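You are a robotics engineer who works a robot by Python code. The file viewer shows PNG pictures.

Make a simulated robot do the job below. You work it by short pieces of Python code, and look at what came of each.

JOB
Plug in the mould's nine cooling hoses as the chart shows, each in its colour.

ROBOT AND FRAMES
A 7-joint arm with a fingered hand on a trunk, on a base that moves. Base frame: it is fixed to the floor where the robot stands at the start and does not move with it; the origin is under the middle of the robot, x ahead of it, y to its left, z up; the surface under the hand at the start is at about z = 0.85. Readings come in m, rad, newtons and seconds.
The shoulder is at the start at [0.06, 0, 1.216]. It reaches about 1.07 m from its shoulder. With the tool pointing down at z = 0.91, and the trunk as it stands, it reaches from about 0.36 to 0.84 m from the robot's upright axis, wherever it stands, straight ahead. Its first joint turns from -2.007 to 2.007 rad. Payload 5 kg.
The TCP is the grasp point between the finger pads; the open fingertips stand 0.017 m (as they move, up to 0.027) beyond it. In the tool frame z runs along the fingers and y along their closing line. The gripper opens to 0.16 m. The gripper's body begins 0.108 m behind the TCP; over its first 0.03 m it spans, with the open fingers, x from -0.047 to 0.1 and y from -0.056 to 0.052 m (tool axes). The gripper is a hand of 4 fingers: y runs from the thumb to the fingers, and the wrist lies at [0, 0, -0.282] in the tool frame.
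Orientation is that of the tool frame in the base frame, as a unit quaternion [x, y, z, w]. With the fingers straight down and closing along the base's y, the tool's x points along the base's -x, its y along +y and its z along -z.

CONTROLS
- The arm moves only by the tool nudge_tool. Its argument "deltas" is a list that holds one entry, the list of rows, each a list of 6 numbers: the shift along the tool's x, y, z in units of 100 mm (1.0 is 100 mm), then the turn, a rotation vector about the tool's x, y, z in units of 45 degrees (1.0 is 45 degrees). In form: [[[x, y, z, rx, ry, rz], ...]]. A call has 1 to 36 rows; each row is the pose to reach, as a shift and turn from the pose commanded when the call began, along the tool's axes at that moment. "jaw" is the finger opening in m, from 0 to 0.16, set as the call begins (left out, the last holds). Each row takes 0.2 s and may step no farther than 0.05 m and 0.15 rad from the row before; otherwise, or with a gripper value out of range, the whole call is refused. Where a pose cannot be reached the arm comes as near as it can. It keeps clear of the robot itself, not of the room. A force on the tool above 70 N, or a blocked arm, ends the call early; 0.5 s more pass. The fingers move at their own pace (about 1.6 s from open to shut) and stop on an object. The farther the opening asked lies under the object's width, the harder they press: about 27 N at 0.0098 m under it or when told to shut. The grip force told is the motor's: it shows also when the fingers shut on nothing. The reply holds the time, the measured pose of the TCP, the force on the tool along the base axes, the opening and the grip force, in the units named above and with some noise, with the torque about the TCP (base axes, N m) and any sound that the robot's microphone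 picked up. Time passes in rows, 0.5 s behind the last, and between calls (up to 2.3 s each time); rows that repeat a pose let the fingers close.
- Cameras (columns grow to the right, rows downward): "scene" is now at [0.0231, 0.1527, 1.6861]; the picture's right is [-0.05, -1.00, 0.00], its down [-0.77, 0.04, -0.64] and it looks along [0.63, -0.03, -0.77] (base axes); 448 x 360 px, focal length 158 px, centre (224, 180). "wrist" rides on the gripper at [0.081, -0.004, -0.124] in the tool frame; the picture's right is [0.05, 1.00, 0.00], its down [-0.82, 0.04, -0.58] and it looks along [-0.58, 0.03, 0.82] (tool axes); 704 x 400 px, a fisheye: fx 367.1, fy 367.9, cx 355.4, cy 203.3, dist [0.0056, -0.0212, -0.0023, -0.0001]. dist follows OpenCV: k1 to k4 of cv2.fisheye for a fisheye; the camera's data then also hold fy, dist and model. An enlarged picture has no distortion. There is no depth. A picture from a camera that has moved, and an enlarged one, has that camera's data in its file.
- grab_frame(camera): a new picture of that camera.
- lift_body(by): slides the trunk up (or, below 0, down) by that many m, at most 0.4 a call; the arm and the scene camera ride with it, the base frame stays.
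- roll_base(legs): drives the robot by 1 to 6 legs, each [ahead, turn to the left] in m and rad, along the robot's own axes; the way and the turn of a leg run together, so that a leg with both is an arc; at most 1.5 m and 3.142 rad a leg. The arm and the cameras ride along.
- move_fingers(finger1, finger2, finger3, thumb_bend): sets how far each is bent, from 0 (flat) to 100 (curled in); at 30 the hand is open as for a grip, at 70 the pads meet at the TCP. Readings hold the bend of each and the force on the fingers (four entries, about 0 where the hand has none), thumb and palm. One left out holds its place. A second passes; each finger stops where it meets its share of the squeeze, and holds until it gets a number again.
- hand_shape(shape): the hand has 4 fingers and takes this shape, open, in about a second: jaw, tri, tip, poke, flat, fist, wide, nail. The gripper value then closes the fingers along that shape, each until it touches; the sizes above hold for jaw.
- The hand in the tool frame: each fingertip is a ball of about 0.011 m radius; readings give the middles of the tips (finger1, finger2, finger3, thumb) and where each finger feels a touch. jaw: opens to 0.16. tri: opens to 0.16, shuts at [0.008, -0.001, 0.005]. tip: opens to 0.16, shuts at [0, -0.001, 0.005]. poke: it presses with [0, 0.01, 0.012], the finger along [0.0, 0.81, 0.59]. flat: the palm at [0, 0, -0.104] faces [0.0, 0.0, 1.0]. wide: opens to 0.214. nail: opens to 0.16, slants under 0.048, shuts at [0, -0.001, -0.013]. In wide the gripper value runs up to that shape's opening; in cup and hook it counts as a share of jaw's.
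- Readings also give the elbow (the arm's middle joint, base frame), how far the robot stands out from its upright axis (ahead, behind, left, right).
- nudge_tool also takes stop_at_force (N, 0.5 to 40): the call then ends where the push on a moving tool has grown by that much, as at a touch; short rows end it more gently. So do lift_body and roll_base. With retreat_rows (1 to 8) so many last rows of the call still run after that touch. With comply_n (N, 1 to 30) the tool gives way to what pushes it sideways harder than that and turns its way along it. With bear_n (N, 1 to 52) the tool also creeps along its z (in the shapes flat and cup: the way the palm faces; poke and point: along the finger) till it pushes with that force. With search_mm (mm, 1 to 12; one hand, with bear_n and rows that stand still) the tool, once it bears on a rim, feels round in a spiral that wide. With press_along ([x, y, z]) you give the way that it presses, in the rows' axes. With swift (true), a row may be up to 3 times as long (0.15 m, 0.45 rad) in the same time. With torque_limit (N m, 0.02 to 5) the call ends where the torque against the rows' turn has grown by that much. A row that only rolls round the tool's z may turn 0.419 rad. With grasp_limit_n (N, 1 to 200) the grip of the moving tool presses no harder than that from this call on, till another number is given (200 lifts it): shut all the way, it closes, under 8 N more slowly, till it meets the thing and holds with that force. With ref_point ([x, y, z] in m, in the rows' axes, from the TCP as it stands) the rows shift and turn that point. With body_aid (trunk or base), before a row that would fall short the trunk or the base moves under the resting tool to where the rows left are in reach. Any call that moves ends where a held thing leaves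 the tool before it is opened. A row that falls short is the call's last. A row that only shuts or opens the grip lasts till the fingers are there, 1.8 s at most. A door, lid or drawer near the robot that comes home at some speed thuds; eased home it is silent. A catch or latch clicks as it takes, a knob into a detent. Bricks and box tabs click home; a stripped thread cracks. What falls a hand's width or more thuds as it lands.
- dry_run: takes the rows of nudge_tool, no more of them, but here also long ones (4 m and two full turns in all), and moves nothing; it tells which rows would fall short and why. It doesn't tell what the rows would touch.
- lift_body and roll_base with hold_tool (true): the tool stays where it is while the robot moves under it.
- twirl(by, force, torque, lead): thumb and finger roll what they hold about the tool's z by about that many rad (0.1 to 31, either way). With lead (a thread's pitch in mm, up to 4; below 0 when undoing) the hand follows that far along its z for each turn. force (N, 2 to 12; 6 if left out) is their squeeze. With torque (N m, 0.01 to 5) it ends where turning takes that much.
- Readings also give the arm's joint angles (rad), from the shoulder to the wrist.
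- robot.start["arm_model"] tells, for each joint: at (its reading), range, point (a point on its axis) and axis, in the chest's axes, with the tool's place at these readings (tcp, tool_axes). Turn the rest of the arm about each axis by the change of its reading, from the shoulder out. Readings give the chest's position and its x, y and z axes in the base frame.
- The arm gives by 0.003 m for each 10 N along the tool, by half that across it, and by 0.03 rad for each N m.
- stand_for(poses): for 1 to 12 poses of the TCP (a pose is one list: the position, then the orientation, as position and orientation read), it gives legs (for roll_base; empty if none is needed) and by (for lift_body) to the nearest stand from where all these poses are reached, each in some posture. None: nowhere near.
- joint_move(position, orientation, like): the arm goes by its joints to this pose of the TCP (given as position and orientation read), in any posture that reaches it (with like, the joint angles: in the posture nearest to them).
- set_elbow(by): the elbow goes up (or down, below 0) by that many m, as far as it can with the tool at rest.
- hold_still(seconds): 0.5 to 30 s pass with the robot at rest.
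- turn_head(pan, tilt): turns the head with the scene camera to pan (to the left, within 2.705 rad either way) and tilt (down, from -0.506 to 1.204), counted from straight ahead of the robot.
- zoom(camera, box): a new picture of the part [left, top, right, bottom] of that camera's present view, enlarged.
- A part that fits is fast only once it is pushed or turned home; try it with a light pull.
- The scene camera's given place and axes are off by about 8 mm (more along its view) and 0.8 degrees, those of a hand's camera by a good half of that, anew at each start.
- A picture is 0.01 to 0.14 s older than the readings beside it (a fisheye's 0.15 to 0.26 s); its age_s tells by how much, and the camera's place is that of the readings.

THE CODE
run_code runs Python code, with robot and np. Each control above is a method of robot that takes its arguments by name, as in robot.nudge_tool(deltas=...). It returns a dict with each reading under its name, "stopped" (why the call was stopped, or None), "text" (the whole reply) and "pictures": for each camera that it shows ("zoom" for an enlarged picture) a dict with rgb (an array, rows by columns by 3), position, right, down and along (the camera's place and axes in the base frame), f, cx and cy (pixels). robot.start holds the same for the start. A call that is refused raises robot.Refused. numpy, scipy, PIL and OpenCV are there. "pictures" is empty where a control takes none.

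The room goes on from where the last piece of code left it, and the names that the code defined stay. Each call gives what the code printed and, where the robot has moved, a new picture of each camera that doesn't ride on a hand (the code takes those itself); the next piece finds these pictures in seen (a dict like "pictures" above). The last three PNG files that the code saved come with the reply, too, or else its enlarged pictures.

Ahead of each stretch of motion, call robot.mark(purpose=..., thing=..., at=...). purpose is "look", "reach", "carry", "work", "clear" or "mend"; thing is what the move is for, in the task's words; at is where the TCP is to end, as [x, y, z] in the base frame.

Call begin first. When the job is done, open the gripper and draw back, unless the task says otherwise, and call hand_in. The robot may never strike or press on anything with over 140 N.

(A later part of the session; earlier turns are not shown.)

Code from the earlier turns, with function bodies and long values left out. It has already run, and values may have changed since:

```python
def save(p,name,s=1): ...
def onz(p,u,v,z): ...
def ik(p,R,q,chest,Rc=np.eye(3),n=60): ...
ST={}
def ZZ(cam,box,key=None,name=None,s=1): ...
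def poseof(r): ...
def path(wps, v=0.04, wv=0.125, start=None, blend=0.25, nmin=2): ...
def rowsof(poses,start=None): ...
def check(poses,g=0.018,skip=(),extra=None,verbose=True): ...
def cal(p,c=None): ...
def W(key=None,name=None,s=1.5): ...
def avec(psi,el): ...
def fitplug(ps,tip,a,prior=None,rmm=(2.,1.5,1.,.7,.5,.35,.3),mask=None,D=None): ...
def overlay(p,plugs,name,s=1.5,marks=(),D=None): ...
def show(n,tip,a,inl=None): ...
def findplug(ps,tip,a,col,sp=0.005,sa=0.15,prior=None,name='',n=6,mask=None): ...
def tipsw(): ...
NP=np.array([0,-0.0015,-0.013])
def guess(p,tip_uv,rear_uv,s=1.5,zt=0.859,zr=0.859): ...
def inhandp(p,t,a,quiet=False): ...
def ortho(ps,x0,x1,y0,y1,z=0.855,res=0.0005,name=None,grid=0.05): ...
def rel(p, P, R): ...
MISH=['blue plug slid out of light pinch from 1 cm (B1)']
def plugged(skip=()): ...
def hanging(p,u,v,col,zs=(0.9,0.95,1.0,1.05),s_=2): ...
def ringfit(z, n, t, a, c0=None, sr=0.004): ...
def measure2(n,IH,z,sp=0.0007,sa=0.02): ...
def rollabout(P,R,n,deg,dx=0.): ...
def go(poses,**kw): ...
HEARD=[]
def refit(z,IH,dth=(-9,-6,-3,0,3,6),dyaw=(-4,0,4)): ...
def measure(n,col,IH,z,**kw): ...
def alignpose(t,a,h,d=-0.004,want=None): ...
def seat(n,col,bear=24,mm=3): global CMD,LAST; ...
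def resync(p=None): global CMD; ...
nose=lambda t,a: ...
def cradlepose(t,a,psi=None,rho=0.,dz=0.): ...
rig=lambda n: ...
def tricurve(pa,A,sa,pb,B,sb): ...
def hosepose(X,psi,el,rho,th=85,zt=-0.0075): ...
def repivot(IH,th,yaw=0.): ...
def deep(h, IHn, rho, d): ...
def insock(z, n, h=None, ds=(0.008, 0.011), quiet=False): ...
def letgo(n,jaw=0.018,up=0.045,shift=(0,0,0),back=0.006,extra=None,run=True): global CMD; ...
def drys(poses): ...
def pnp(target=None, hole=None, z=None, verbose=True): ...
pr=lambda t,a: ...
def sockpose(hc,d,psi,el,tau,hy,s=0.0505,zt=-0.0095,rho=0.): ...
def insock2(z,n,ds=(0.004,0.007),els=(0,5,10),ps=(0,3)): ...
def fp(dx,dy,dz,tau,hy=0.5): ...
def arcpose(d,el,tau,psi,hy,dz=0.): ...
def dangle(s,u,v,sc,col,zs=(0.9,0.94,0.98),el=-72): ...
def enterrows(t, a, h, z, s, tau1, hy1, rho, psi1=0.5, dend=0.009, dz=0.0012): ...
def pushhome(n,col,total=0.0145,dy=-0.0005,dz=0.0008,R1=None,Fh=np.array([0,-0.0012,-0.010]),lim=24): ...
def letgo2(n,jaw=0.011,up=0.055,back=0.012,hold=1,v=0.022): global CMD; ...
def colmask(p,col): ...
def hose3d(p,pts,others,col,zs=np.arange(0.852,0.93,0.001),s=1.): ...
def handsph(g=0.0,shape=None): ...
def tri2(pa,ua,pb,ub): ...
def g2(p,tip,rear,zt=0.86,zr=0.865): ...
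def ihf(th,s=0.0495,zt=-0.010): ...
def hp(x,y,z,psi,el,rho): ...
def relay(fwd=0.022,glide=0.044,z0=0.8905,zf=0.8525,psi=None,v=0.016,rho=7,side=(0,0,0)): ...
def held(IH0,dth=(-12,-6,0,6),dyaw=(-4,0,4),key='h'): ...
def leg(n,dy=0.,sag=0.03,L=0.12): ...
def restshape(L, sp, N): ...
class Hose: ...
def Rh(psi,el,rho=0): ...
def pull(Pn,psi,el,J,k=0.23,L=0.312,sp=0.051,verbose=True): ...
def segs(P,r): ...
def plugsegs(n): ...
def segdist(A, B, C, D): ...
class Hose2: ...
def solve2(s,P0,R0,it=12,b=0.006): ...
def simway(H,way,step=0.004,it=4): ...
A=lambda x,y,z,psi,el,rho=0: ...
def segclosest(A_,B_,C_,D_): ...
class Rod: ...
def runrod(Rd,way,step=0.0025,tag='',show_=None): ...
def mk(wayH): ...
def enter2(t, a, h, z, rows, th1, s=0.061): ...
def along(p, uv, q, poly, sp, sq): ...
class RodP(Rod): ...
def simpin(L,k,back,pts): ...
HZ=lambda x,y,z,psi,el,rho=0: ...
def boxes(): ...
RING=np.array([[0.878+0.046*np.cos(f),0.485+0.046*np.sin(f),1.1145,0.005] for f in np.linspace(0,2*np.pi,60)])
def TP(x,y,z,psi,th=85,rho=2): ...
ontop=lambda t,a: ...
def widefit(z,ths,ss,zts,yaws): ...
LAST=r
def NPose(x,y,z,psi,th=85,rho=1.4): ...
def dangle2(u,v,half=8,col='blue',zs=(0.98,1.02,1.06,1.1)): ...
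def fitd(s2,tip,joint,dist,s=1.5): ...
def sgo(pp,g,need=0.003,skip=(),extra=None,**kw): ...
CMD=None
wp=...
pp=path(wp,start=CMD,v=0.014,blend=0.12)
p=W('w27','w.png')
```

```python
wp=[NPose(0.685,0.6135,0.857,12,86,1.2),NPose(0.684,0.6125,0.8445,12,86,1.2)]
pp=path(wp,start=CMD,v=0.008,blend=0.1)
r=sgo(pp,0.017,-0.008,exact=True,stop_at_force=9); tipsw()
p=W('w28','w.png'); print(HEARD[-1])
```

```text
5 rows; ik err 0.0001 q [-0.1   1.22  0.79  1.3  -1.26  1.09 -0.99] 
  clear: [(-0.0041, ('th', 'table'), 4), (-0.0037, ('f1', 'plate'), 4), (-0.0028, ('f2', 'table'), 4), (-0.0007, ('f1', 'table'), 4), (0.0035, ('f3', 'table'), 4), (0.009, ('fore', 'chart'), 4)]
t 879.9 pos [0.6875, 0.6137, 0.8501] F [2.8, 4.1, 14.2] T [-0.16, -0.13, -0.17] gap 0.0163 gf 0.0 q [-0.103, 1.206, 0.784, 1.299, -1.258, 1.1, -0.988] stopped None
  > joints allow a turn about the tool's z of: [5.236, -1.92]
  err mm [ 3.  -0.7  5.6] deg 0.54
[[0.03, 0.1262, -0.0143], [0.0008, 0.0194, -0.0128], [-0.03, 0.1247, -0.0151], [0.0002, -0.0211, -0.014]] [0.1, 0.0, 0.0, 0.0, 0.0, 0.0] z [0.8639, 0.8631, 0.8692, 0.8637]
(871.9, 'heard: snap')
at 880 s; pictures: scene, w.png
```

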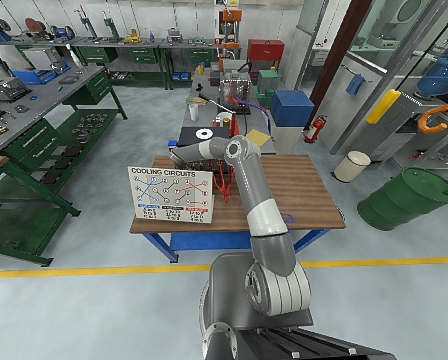

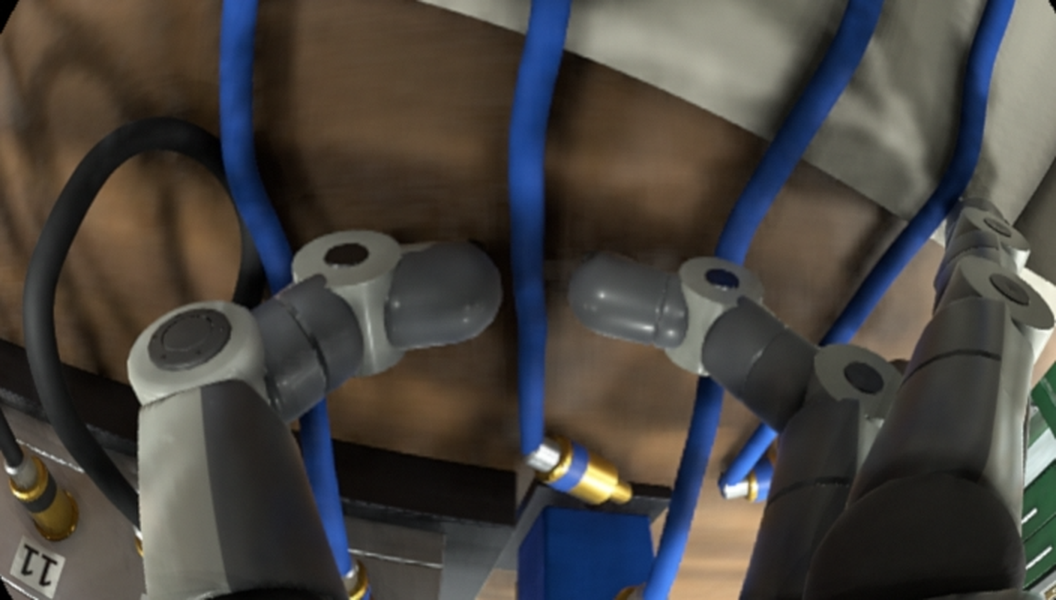

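```python
P0,R0=CMD
r=go([(P0,R0)]*4,jaw=0,exact=True); tipsw()
robot.mark(purpose='carry',thing='free end of blue hose from 9',at=[0.68,0.615,0.872])
pp=path([NPose(0.683,0.614,0.856,12,86,1.4),NPose(0.680,0.615,0.872,12,88,3)],start=CMD,v=0.009,blend=0.1)
r=sgo(pp,0.0,-0.03,exact=True); tipsw()
p=W('w29','w.png'); z=ZZ('wrist',[280,100,480,350],None,'z.png')
```

```text
t 881.8 pos [0.6852, 0.6141, 0.8506] F [-1.9, 4.7, 12.2] T [0.14, 0.01, -0.09] gap 0.0001 gf 27.4 q [-0.098, 1.206, 0.789, 1.306, -1.255, 1.096, -0.99] stopped None
  > mean force: [-0.01, 3.38, 12.36]
  > touch: [-, -, [-0.0307, 0.1105, 0.0054], -]
  > joints allow a turn about the tool's z of: [5.236, -1.92]
  err mm [ 0.7 -0.3  6.1] deg 0.30
[[0.0303, 0.1238, -0.0139], [0.0001, 0.0106, -0.0117], [-0.0305, 0.1121, -0.0055], [0.0002, -0.0123, -0.0129]] [0.0, 0.0, 1.1, 0.0, 0.1, 0.0] z [0.8647, 0.8625, 0.8606, 0.8632]
5 rows; ik err 0.0001 q [-0.07  1.19  0.83  1.3  -1.21  1.15 -1.06] 
  clear: [(-0.0166, ('f1', 'table'), 0), (-0.0125, ('f3', 'table'), 0), (-0.0097, ('f1', 'plate'), 1), (-0.0004, ('th', 'table'), 0), (0.0006, ('f2', 'table'), 0), (0.0105, ('fore', 'chart'), 0)]
t 883.3 pos [0.677, 0.6141, 0.8697] F [-5.8, 0.7, -3.3] T [0.17, -0.18, -0.3] gap 0.0001 gf 26.8 q [-0.072, 1.183, 0.819, 1.314, -1.206, 1.134, -1.033] stopped None
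  > joints allow a turn about the tool's z of: [5.411, -1.92]
  err mm [-3.  -3.1 -2.3] deg 0.81
[[0.03, 0.0951, 0.0041], [0.0001, 0.0106, -0.0117], [-0.0304, 0.0952, 0.0039], [0.0002, -0.0123, -0.0129]] [0.1, 0.0, 0.0, 0.1, 0.0, 0.1] z [0.8696, 0.8819, 0.8719, 0.8819]
at 883 s; pictures: scene, w.png, z.png
```

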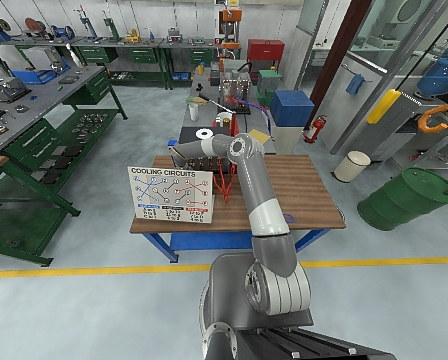

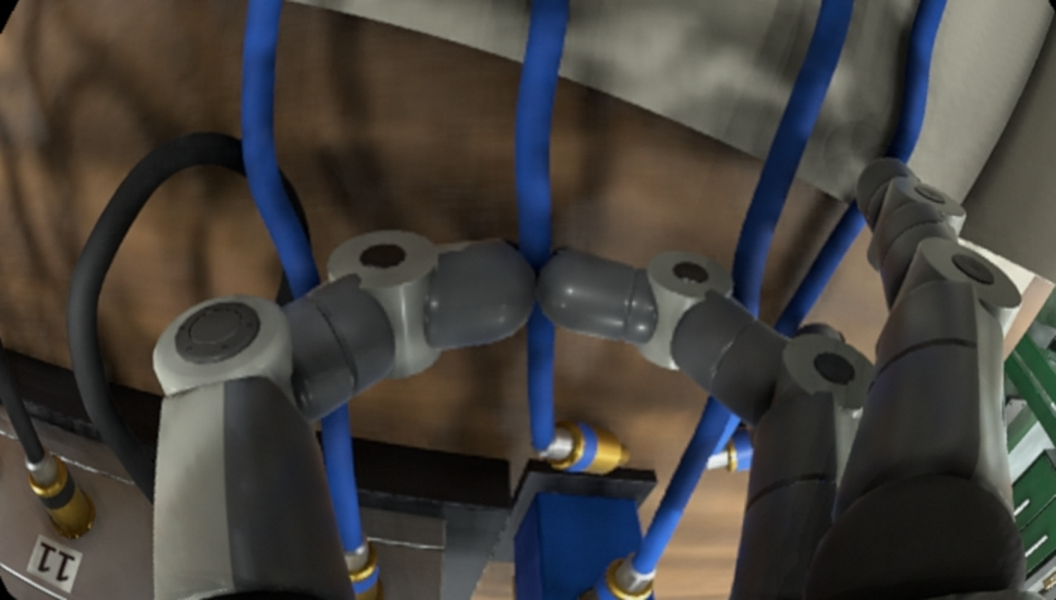

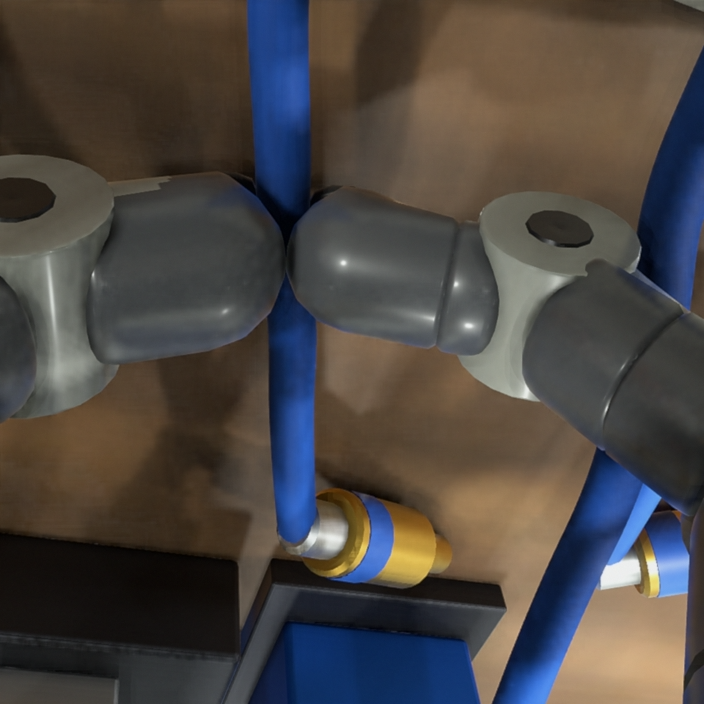

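```python
def reachok(pp):
    return robot.dry_run(deltas=[rowsof(pp[:36])])['text'].split('\n')[0][:150]
for G_ in [(0.715,0.82,40),(0.70,0.81,40),(0.69,0.80,45)]:
    x,y,ps_=G_; fw=avec(np.radians(ps_),0); S_=np.array([x,y,0])-fw*0.056
    wp=[NPose(0.687,0.617,0.90,12,89,3),NPose(0.704,0.62,0.95,14,91,3),NPose(0.71,0.63,0.995,22,91,4),NPose(0.708,0.70,0.995,35,89,6),NPose(x-0.005,y-0.03,0.95,ps_,86,7),NPose(x,y,0.905,ps_,85,7),NPose(S_[0],S_[1],0.8525,ps_,85,5)]
    pp=path(wp,start=CMD,v=0.02,blend=0.15); print(G_,reachok(pp)); check(pp,0.0,extra=plugged())
    print(' slide',reachok(pp[::3]+[NPose(x,y,0.8465,ps_)])); check(pp[::3]+[NPose(S_[0],S_[1],0.8485,ps_),NPose(x,y,0.8485,ps_)],0.017,skip=('table','plate'))
```

```text
(0.715, 0.82, 40) would fall short: row 16, 17, 18, 19, 20 (row 16: the arm is stretched; short by 0.01 m and 0.0 rad; another posture of the arm reaches the last pose;
24 rows; ik err 0.0207 q [-0.52  1.36  0.57  0.73 -0.88  1.24 -1.71] 
  clear: [(-0.0095, ('f1', 'plate'), 23), (-0.0065, ('f1', 'table'), 23), (-0.0065, ('fore', 'chart'), 23), (-0.0013, ('f3', 'table'), 23), (0.0031, ('th', 'table'), 23), (0.0056, ('f2', 'table'), 23)]
 slide would fall short: row 6, 7, 8, 9 (row 6: the arm is stretched; short by 0.01 m and 0.0 rad; no clear posture reaches the last pose from here; it does 
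10 rows; ik err 0.0284 q [-0.7   1.62  0.59  0.12 -1.02  1.55 -1.96] 
  clear: [(-0.0165, ('fore', 'chart'), 8), (-0.0058, ('wr', 'chart'), 8), (0.0044, ('palm', 'gusL'), 8), (0.0075, ('f1', 'gusL'), 8), (0.0161, ('palm', 'top'), 2), (0.0174, ('cam', 'gusL'), 8)]
(0.7, 0.81, 40) would fall short: row 18 (row 18: the arm is stretched; short by 0.019 m and 0.0 rad; another posture of the arm reaches the last pose; with body_aid 
23 rows; ik err 0.0311 q [-0.71  1.66  0.83  0.03 -1.27  1.73 -2.07] 
  clear: [(-0.0284, ('fore', 'chart'), 22), (-0.0096, ('palm', 'gusL'), 22), (-0.0095, ('f1', 'plate'), 22), (-0.0094, ('f1', 'gusL'), 22), (-0.0065, ('f1', 'table'), 22), (-0.0063, ('wr', 'chart'), 22)]
 slide would fall short: row 9 (row 9: the arm is stretched; short by 0.015 m and 0.017 rad; no clear posture reaches the last pose from here; it does with t
10 rows; ik err 0.0118 q [-0.63  1.54  0.69  0.33 -1.12  1.47 -1.84] 
  clear: [(-0.0322, ('fore', 'chart'), 9), (-0.0185, ('wr', 'chart'), 8), (-0.0132, ('palm', 'gusL'), 8), (-0.0052, ('f1', 'gusL'), 8), (0.0096, ('cam', 'gusL'), 9), (0.0147, ('f2', 'gusL'), 8)]
(0.69, 0.8, 45) every row is in reach
23 rows; ik err 0.0002 q [-0.34  1.36  0.88  0.97 -1.24  1.24 -1.61] 
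  clear: [(-0.0144, ('f1', 'gusL'), 22), (-0.0129, ('fore', 'chart'), 22), (-0.0095, ('f1', 'plate'), 22), (-0.0086, ('wr', 'chart'), 22), (-0.0073, ('palm', 'gusL'), 22), (-0.0065, ('f1', 'table'), 22)]
 slide every row is in reach
10 rows; ik err 0.0002 q [-0.61  1.56  0.81  0.35 -1.26  1.49 -1.92] 
  clear: [(-0.0257, ('fore', 'chart'), 8), (-0.0215, ('wr', 'chart'), 8), (-0.0153, ('f1', 'gusL'), 8), (-0.0141, ('palm', 'gusL'), 8), (-0.0019, ('f2', 'gusL'), 8), (0.016, ('palm', 'top'), 2)]
at 883 s; pictures: scene
```

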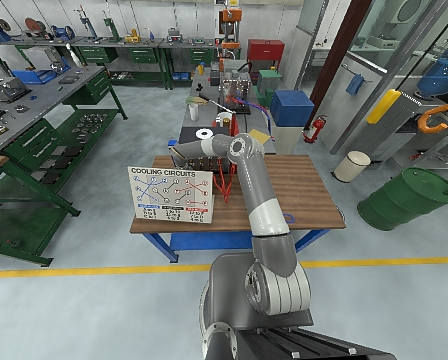

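```python
print(np.round(RING[::3],3)); print([np.round(ST[k]['meta']['position'],3) for k in('w12','w13','w14','w15')])
save(ST['w15'],'a.png',1.3); save(ST['w12'],'c.png',1.3)
ortho([ST['w2']],0.74,1.0,0.28,0.74,z=1.111,res=0.0006,name='b.png')
```

```text
[[0.924 0.485 1.114 0.005]
 [0.922 0.499 1.114 0.005]
 [0.915 0.512 1.114 0.005]
 [0.904 0.523 1.114 0.005]
 [0.891 0.529 1.114 0.005]
 [0.877 0.531 1.114 0.005]
 [0.862 0.528 1.114 0.005]
 [0.85  0.521 1.114 0.005]
 [0.84  0.51  1.114 0.005]
 [0.834 0.497 1.114 0.005]
 [0.832 0.483 1.114 0.005]
 [0.835 0.468 1.114 0.005]
 [0.843 0.456 1.114 0.005]
 [0.854 0.446 1.114 0.005]
 [0.867 0.44  1.114 0.005]
 [0.882 0.439 1.114 0.005]
 [0.896 0.443 1.114 0.005]
 [0.908 0.45  1.114 0.005]
 [0.918 0.462 1.114 0.005]
 [0.923 0.475 1.114 0.005]]
[array([0.766, 0.564, 1.14 ]), array([0.798, 0.572, 1.112]), array([0.8  , 0.573, 1.112]), array([0.824, 0.579, 1.115])]
at 883 s; pictures: a.png, c.png, b.png
```

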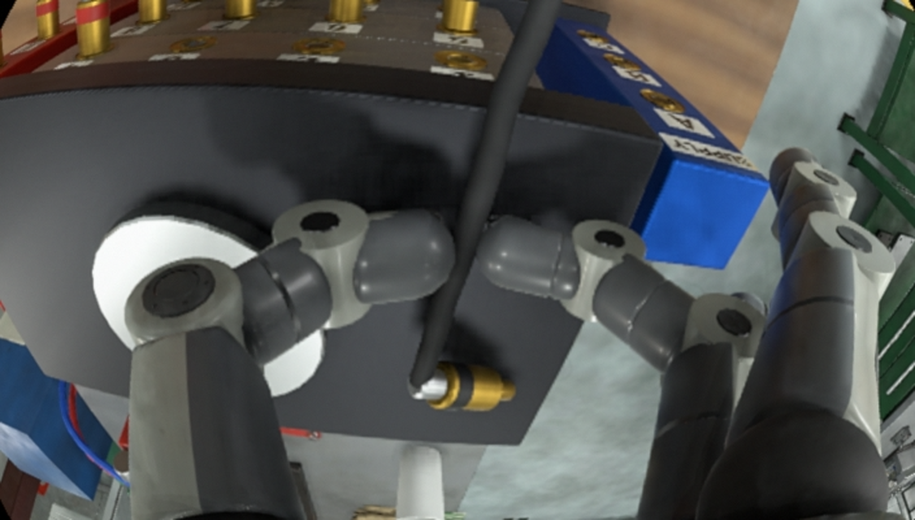

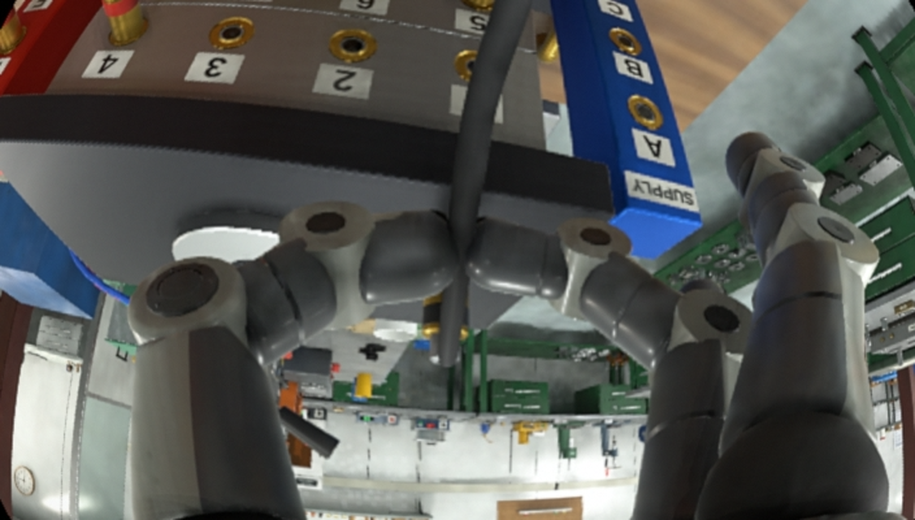

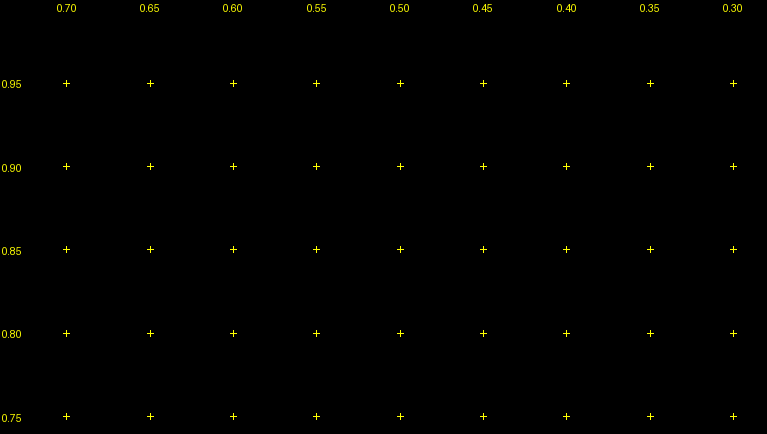

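```python
wp=[NPose(0.686,0.620,0.90,12,89,3),NPose(0.700,0.623,0.945,11,91,3),NPose(0.708,0.625,0.995,8,92,3),NPose(0.703,0.627,1.06,-4,90,3),NPose(0.703,0.63,1.13,-20,86,4),NPose(0.72,0.628,1.185,-28,83,5),NPose(0.77,0.612,1.192,-30,81,5)]
pp=path(wp,start=CMD,v=0.02,blend=0.15)
robot.mark(purpose='carry',thing='free end of blue hose from 9, to the mould top to straighten its plug',at=[0.77,0.612,1.192])
print(reachok(pp[::2]+[NPose(0.84,0.584,1.17,-30,80,5),NPose(0.797,0.609,1.112,-30,84,3),NPose(0.845,0.581,1.109,-30,79,3)]))
r=sgo(pp,0.0,-0.002,exact=True); tipsw()
p=W('w30','w.png'); z=ZZ('wrist',[280,120,480,350],None,'z.png')
```

```text
would fall short: row 12, 13, 14 (row 12: the arm is stretched; short by 0.036 m and 0.0 rad; the last pose is in reach with the trunk moved by 0.05 m
21 rows; ik err 0.0000 q [-0.29  0.94  0.69  0.69 -1.22  1.8  -0.89] 
  clear: [(0.0143, ('cam', 'chart'), 5), (0.0163, ('th', 'p5'), 4), (0.0167, ('f1', 'plate'), 0), (0.0197, ('f1', 'table'), 0), (0.021, ('palm', 'p5'), 0), (0.0215, ('f3', 'table'), 0)]
t 888.2 pos [0.7744, 0.6133, 1.191] F [1.1, -0.6, -0.7] T [0.02, -0.01, 0.01] gap 0.0001 gf 27.2 q [-0.286, 0.944, 0.693, 0.691, -1.232, 1.803, -0.892] stopped None
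  > joints allow a turn about the tool's z of: [4.014, -2.094]
  err mm [ 1.3  0.1 -1. ] deg 0.43
[[0.03, 0.0941, 0.0044], [-0.0001, 0.0114, -0.0108], [-0.0304, 0.0943, 0.0052], [0.0002, -0.0123, -0.0129]] [0.0, 0.0, 0.1, 0.0, 0.0, 0.0] z [1.1898, 1.2026, 1.1986, 1.2026]
at 889 s; pictures: scene, w.png, z.png
```

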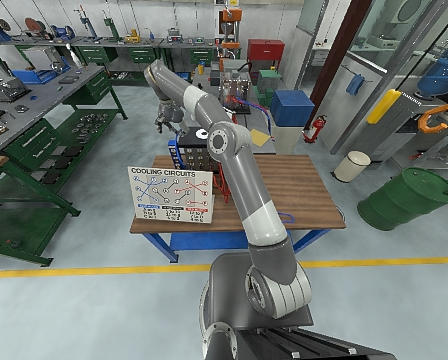

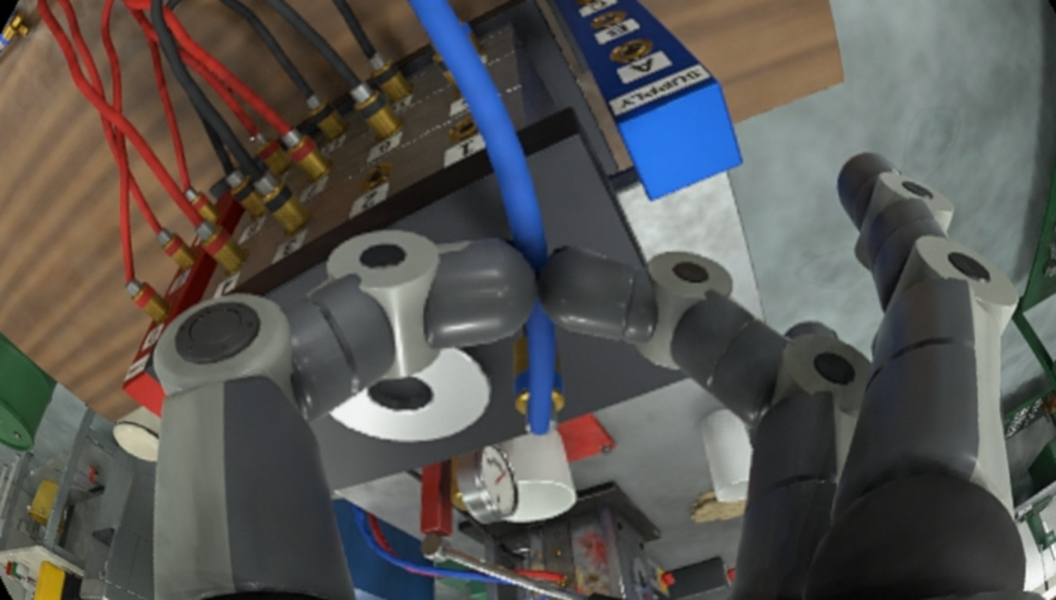

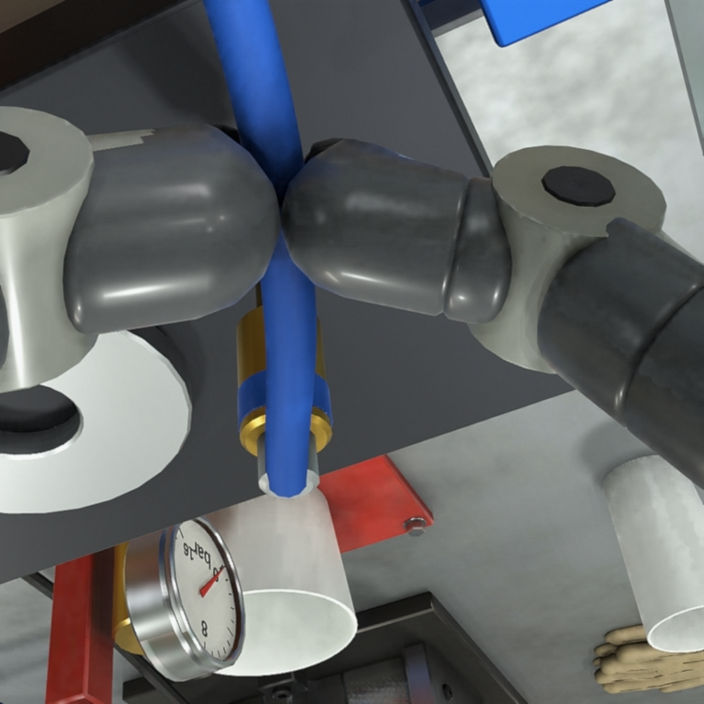

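```python
Pn,Rn=poseof(LAST); fw=avec(np.radians(-30),0)
res=[]
for L_ in(0.06,0.068):
    for dz in(-0.004,0.004):
        for el in(-90,-100):
            a0=avec(np.radians(-30),np.radians(el)); J0=Pn+Rn@NP+fw*L_+[0,0,dz-0.008]
            try: res.append(fitplug([z],J0+a0*0.052,a0,rmm=(2,1.2,.8,.5,.35,.3)))
            except Exception as e: pass
res.sort(key=lambda o:-o[2]); t,a,inl=res[0]; show('hang',t,a,inl); print('joint',t-a*0.052,'rel',Rn.T@(t-a*0.052-Pn)); overlay(z,[(t,a)],'o.png',1)
am=robot.start['arm_model']; print(am)
q=np.array(LAST['joint angles']); ch=np.array(LAST['chest position']); Rc=np.array(LAST['chest axes']).T
q_,e,pts=ik(Pn,Rn,q,ch,Rc); print(np.round(pts,3))
```

```text
hang tip [0.8339 0.578  1.1451] psi 35.5 el -85.7 inl 31
joint [0.8308 0.5758 1.197 ] rel [-0.0677 -0.0042  0.0045]
{'at': [0.54856, 0.08884, 0.08308, 1.52856, -0.59149, 1.84621, -2.62044], 'range': [[-1.95477, 1.95477], [-0.31416, 2.70526], [-2.56563, 2.56563], [0.03491, 2.56563], [-2.86234, 2.86234], [-2.86234, 2.86234], [-3.00197, 3.00197]], 'point': [[0.06, 0.0, -0.0999], [0.06, 0.0, 0.0001], [0.0687, -0.0054, 0.1157], [0.1244, -0.0356, 0.3819], [0.2382, -0.0931, 0.4156], [0.4769, -0.2129, 0.4032], [0.4769, -0.2129, 0.3332]], 'axis': [[0.0, 0.0, -1.0], [0.5215, 0.8532, 0.0], [0.0757, -0.0463, 0.9961], [0.4492, 0.8934, 0.0074], [0.8926, -0.4484, -0.0463], [0.751, 0.4311, -0.5002], [0.0, 0.0, -1.0]], 'slides': [False, False, False, False, False, False, False], 'tcp': [0.4769, -0.2129, 0.1215], 'tool_axes': [[-1.0, -0.0001, 0.0], [-0.0001, 1.0, 0.0], [0.0, 0.0, -1.0]]}
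[[0.105 0.253 1.111]
 [0.105 0.253 1.211]
 [0.195 0.281 1.278]
 [0.415 0.375 1.411]
 [0.522 0.441 1.452]
 [0.724 0.615 1.468]
 [0.736 0.615 1.399]]
at 889 s; pictures: o.png
```

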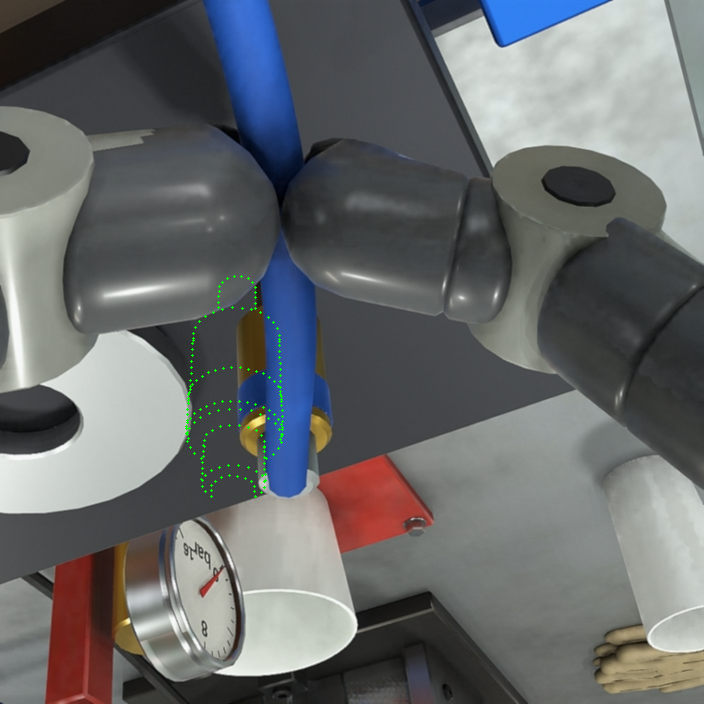

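```python
wp=[NPose(0.808,0.597,1.172,-13,75,4),NPose(0.826,0.592,1.156,-6,72,3),NPose(0.824,0.592,1.144,-5,72,3),NPose(0.806,0.594,1.143,-5,75,3),NPose(0.789,0.595,1.135,-5,78,3),NPose(0.777,0.596,1.123,-5,81,2),NPose(0.773,0.5965,1.1135,-5,82,2)]
pp=path(wp,start=CMD,v=0.014,blend=0.1)
print(reachok(pp+[NPose(0.80,0.594,1.112,-5,80,2),NPose(0.835,0.591,1.108,-5,77,2)]))
robot.mark(purpose='work',thing='straighten blue plug on the mould top',at=[0.773,0.5965,1.1135])
r=sgo(pp,0.0,-0.012,exact=True,extra={'ring':RING}); tipsw()
p=W('w31','w.png'); z=ZZ('wrist',[280,200,440,390],'z31','z.png')
```

```text
every row is in reach
13 rows; ik err 0.0002 q [-0.17  0.98  0.78  0.89 -1.19  1.61 -1.19] 
  clear: [(0.0025, ('f3', 'postL'), 12), (0.0099, ('th', 'top'), 12), (0.0101, ('f2', 'top'), 12), (0.0217, ('f1', 'postL'), 7), (0.0281, ('f2', 'postL'), 12), (0.0324, ('th', 'mould'), 12)]
t 893.7 pos [0.7759, 0.5962, 1.1137] F [-0.4, 0.4, 0.0] T [-0.02, 0.03, -0.02] gap 0.0001 gf 27.2 q [-0.162, 0.983, 0.782, 0.887, -1.194, 1.611, -1.19] stopped None
  > joints allow a turn about the tool's z of: [4.363, -1.745]
  err mm [ 0.9 -2.1  0.2] deg 0.27
[[0.03, 0.0941, 0.0044], [-0.0001, 0.0114, -0.0108], [-0.0304, 0.0943, 0.0052], [0.0002, -0.0123, -0.0129]] [0.0, 0.1, 0.1, 0.0, 0.0, 0.1] z [1.1084, 1.1248, 1.116, 1.126]
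at 894 s; pictures: scene, w.png, z.png
```

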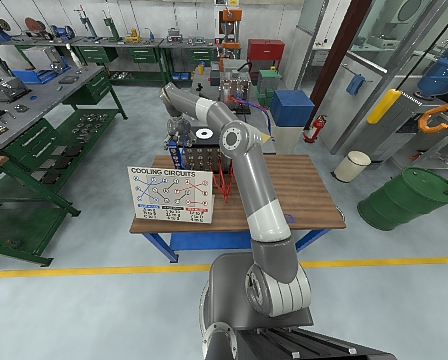

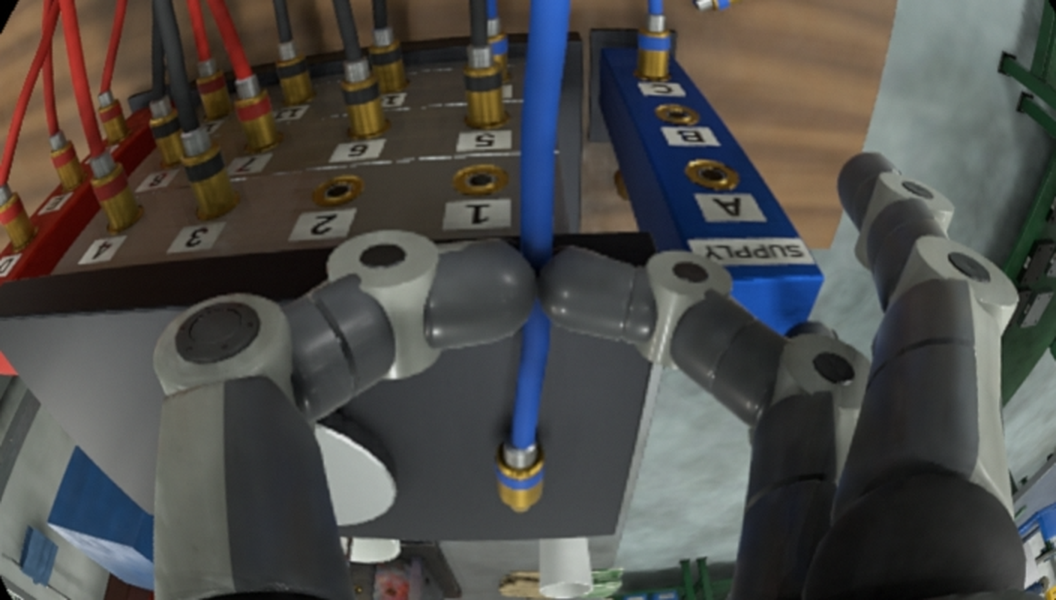

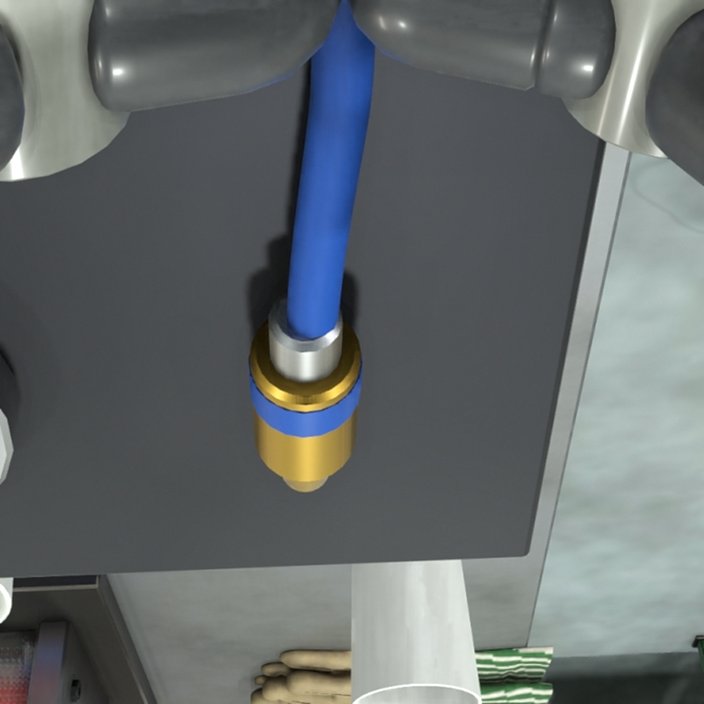

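```python
ontop=lambda t,a:[(t[2]-a[2]*0.028-1.1205)/0.001,a[2]/0.15]
t0,a0=guess(p,(521,505),(525,447),zt=1.119,zr=1.121); t1,a1=findplug([z],t0,a0,'blue',name='top',prior=ontop); inhandp(z,t1,a1)
robot.mark(purpose='reach',thing='blue plug, just behind its ferrule',at=[0.835,0.59,1.109])
P0,R0=CMD; r=go([(P0,R0),(P0+[0.002,0,0],R0),(P0+[0.005,-0.0005,0],R0)],jaw=0.0135,exact=True); tipsw()
p=W('w32','w.png'); z=ZZ('wrist',[280,200,440,390],'z32'); t1,a1=findplug([z],t1,a1,'blue',name='top',prior=ontop); inhandp(z,t1,a1); overlay(z,[(t1,a1)],'o.png',1)
```

```text
len 0.05171761717200092
top tip [0.8995 0.5853 1.12  ] psi -3.0 el 0.3 inl (117, 440)
  in hand: s 0.1272 off [ 0.0008 -0.0022  0.0062] theta 82.3 yaw 2.2 tip [-0.1252  0.0011  0.0103]
t 895.4 pos [0.7816, 0.5947, 1.1121] F [0.0, -1.0, -0.2] T [-0.02, 0.0, -0.03] gap 0.0143 gf 0.1 q [-0.175, 0.998, 0.773, 0.852, -1.197, 1.625, -1.213] stopped None
  > joints allow a turn about the tool's z of: [4.363, -1.745]
  > heard: thud, thud
  err mm [ 1.6 -3.1 -1.4] deg 0.35
[[0.0301, 0.1245, -0.0151], [0.0001, 0.0172, -0.0123], [-0.0302, 0.1255, -0.0141], [-0.0001, -0.0197, -0.0144]] [0.0, 0.0, 0.0, 0.0, 0.0, 0.0] z [1.127, 1.1248, 1.1342, 1.1257]
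top tip [1.063  0.5959 1.1206] psi -13.6 el 0.2 inl (4, 23)
  in hand: s 0.2762 off [-0.0089  0.0682  0.0099] theta 82.7 yaw -8.4 tip [-0.2799  0.0264  0.0316]
at 895 s; pictures: scene, w.png, o.png
```

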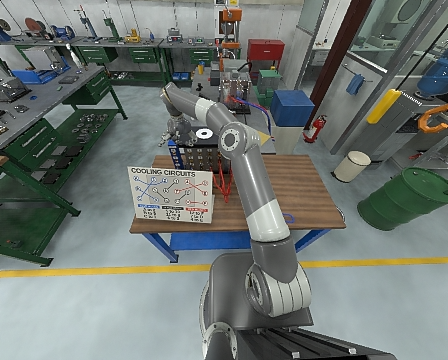

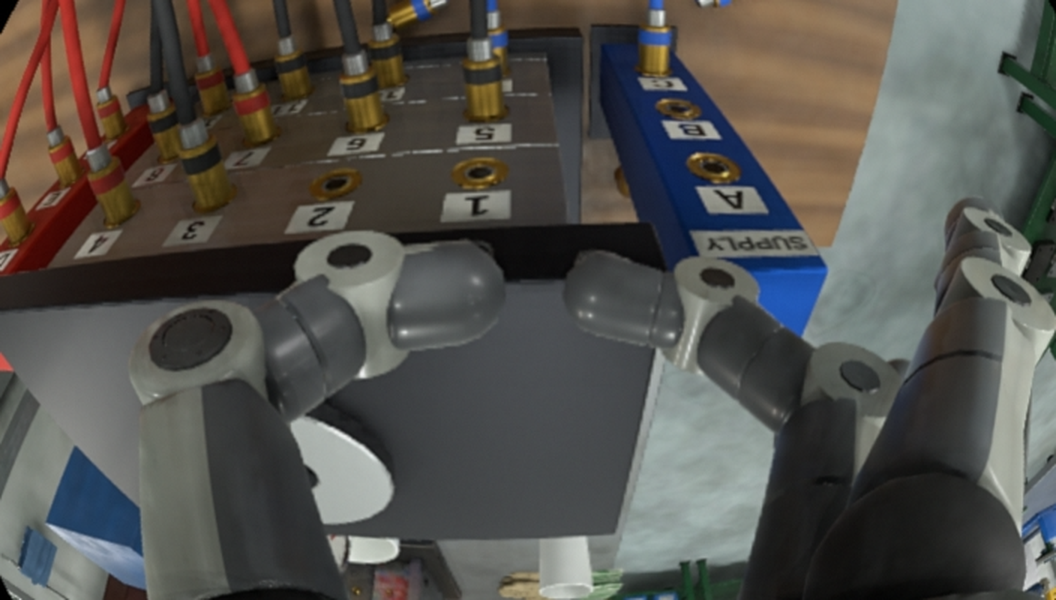

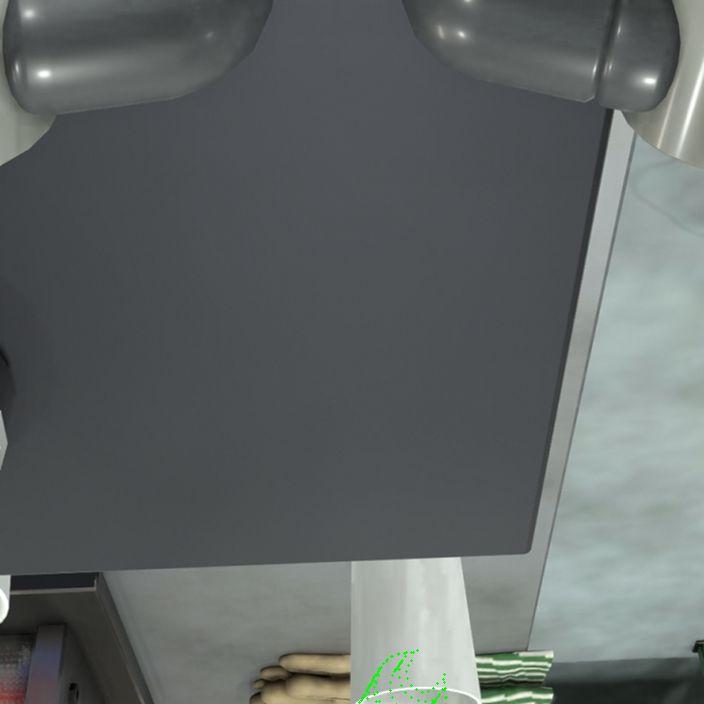

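```python
MISH.append('blue free end (from 9) slid off the mould top when the pads were opened, fell 26 cm to the bench (2 thuds)')
robot.mark(purpose='mend',thing='fallen free end of blue hose from 9',at=[0.712,0.585,1.04])
pp=path([NPose(0.74,0.592,1.112,-3,86,2),NPose(0.712,0.585,1.085,0,91,1),NPose(0.71,0.585,1.04,0,93,0)],start=CMD,v=0.022,blend=0.15)
r=sgo(pp,0.0135,0.003,exact=True)
p=W('w33','w.png'); ortho([p],0.56,0.84,0.40,0.80,z=0.856,res=0.0005,name='b.png')
```

```text
8 rows; ik err 0.0002 q [-0.1   1.01  0.81  1.07 -1.13  1.61 -1.23] 
  clear: [(0.012, ('f2', 'top'), 0), (0.0122, ('th', 'top'), 0), (0.0276, ('f3', 'postL'), 1), (0.0285, ('f2', 'postL'), 0), (0.033, ('f3', 'top'), 7), (0.0341, ('th', 'mould'), 0)]
t 897.4 pos [0.7109, 0.5835, 1.0399] F [-0.2, 0.5, 1.5] T [0.0, 0.0, -0.03] gap 0.0143 gf 0.0 q [-0.096, 1.011, 0.813, 1.072, -1.134, 1.606, -1.232] stopped None
  > joints allow a turn about the tool's z of: [5.76, -1.745]
  err mm [ 1.6 -3.  -0.1] deg 0.28
at 897 s; pictures: scene, w.png, b.png
```

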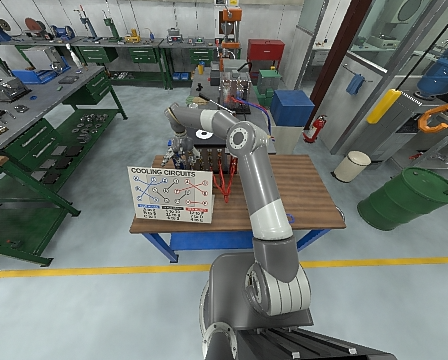

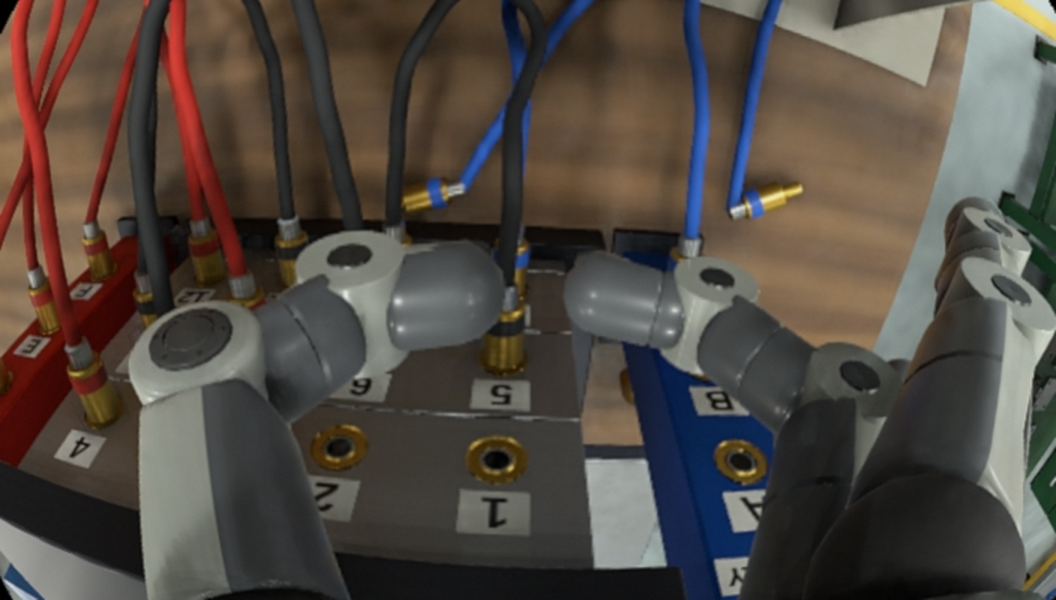

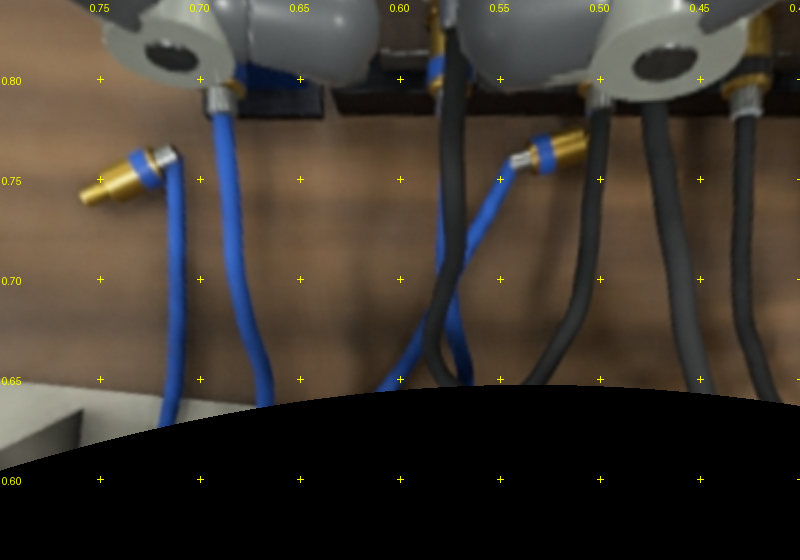

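```python
z=ZZ('wrist',[250,0,420,170],'z33','z.png',1.3)
sc=dict(robot.grab_frame(camera='scene')['pictures']['scene'],cam='scene'); s1=ZZ('scene',[165,140,225,185],'d16','s.png',2)
```

```text
at 897 s; pictures: z.png, s.png
```

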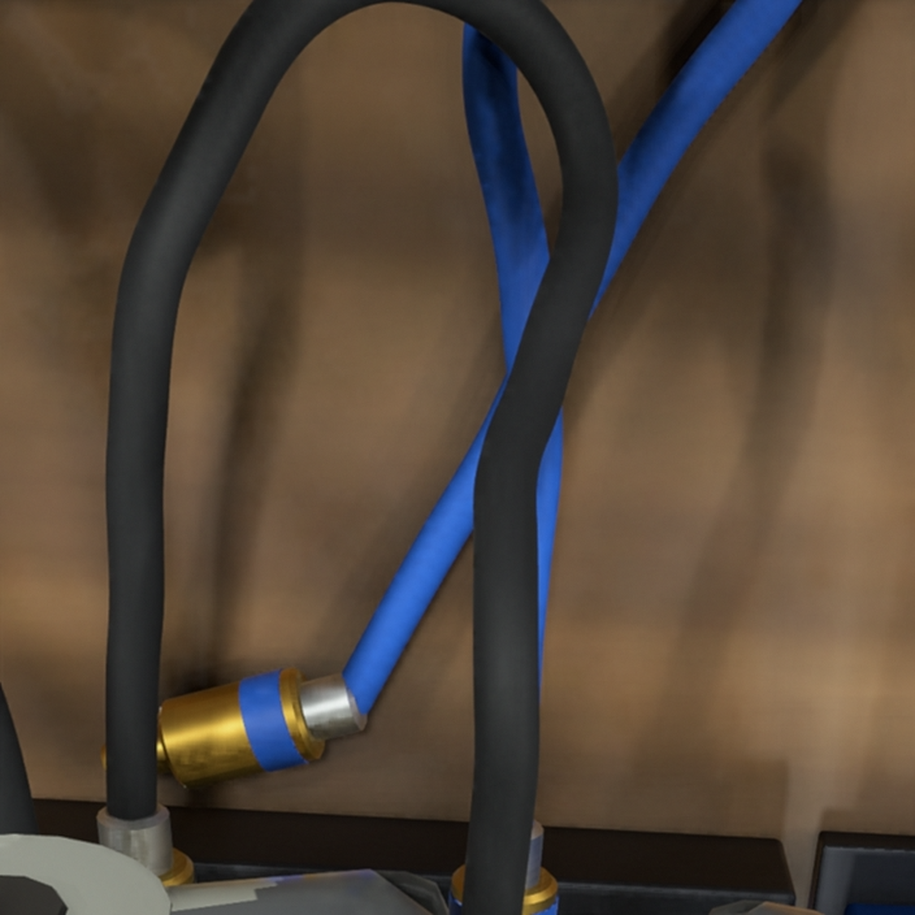

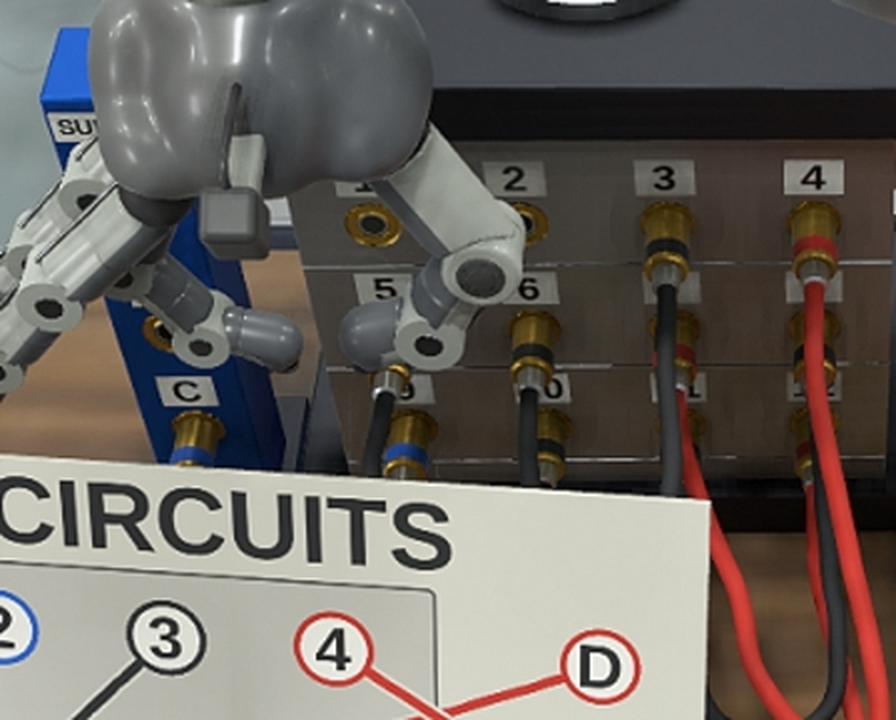

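```python
wp=[NPose(0.708,0.63,0.99,-2,93,3),NPose(0.695,0.648,0.945,-6,94,10),NPose(0.672,0.645,0.912,-10,96,15),NPose(0.664,0.632,0.893,-12,96,15),NPose(0.662,0.600,0.884,-14,96,13),NPose(0.662,0.597,0.873,-16,95,7),NPose(0.662,0.599,0.865,-17,94,3)]
pp=path(wp,start=CMD,v=0.018,blend=0.12)
robot.mark(purpose='mend',thing='fallen free end of blue hose from 9',at=[0.662,0.599,0.865])
r=sgo(pp,0.019,0.003,exact=True,jaw=0.019); tipsw()
if r: p=W('w34','w.png'); ortho([p],0.58,0.82,0.46,0.78,z=0.855,res=0.0004,name='b.png',grid=0.02)
```

```text
16 rows; ik err 0.0002 q [-0.06  1.16  0.78  1.33 -1.09  1.14 -0.62] 
  clear: [(0.0089, ('f3', 'pC'), 15), (0.0126, ('cam', 'chart'), 5), (0.0157, ('th', 'table'), 15), (0.0183, ('f2', 'table'), 15), (0.0221, ('palm', 'top'), 3), (0.0226, ('th', 'plate'), 15)]
t 900.9 pos [0.6634, 0.598, 0.8665] F [-0.2, 1.9, 3.6] T [-0.09, -0.1, 0.06] gap 0.0191 gf 0.0 q [-0.056, 1.169, 0.784, 1.326, -1.101, 1.147, -0.627] stopped None
  > joints allow a turn about the tool's z of: [5.061, -2.443]
  err mm [ 1.6 -3.3  1.5] deg 0.50
[[0.0301, 0.1245, -0.0151], [-0.0003, 0.0202, -0.0121], [-0.0302, 0.1255, -0.0141], [0.0004, -0.0218, -0.0142]] [0.0, 0.1, 0.0, 0.0, 0.0, 0.1] z [0.8891, 0.8794, 0.8842, 0.8797]
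at 901 s; pictures: scene, w.png, b.png
```

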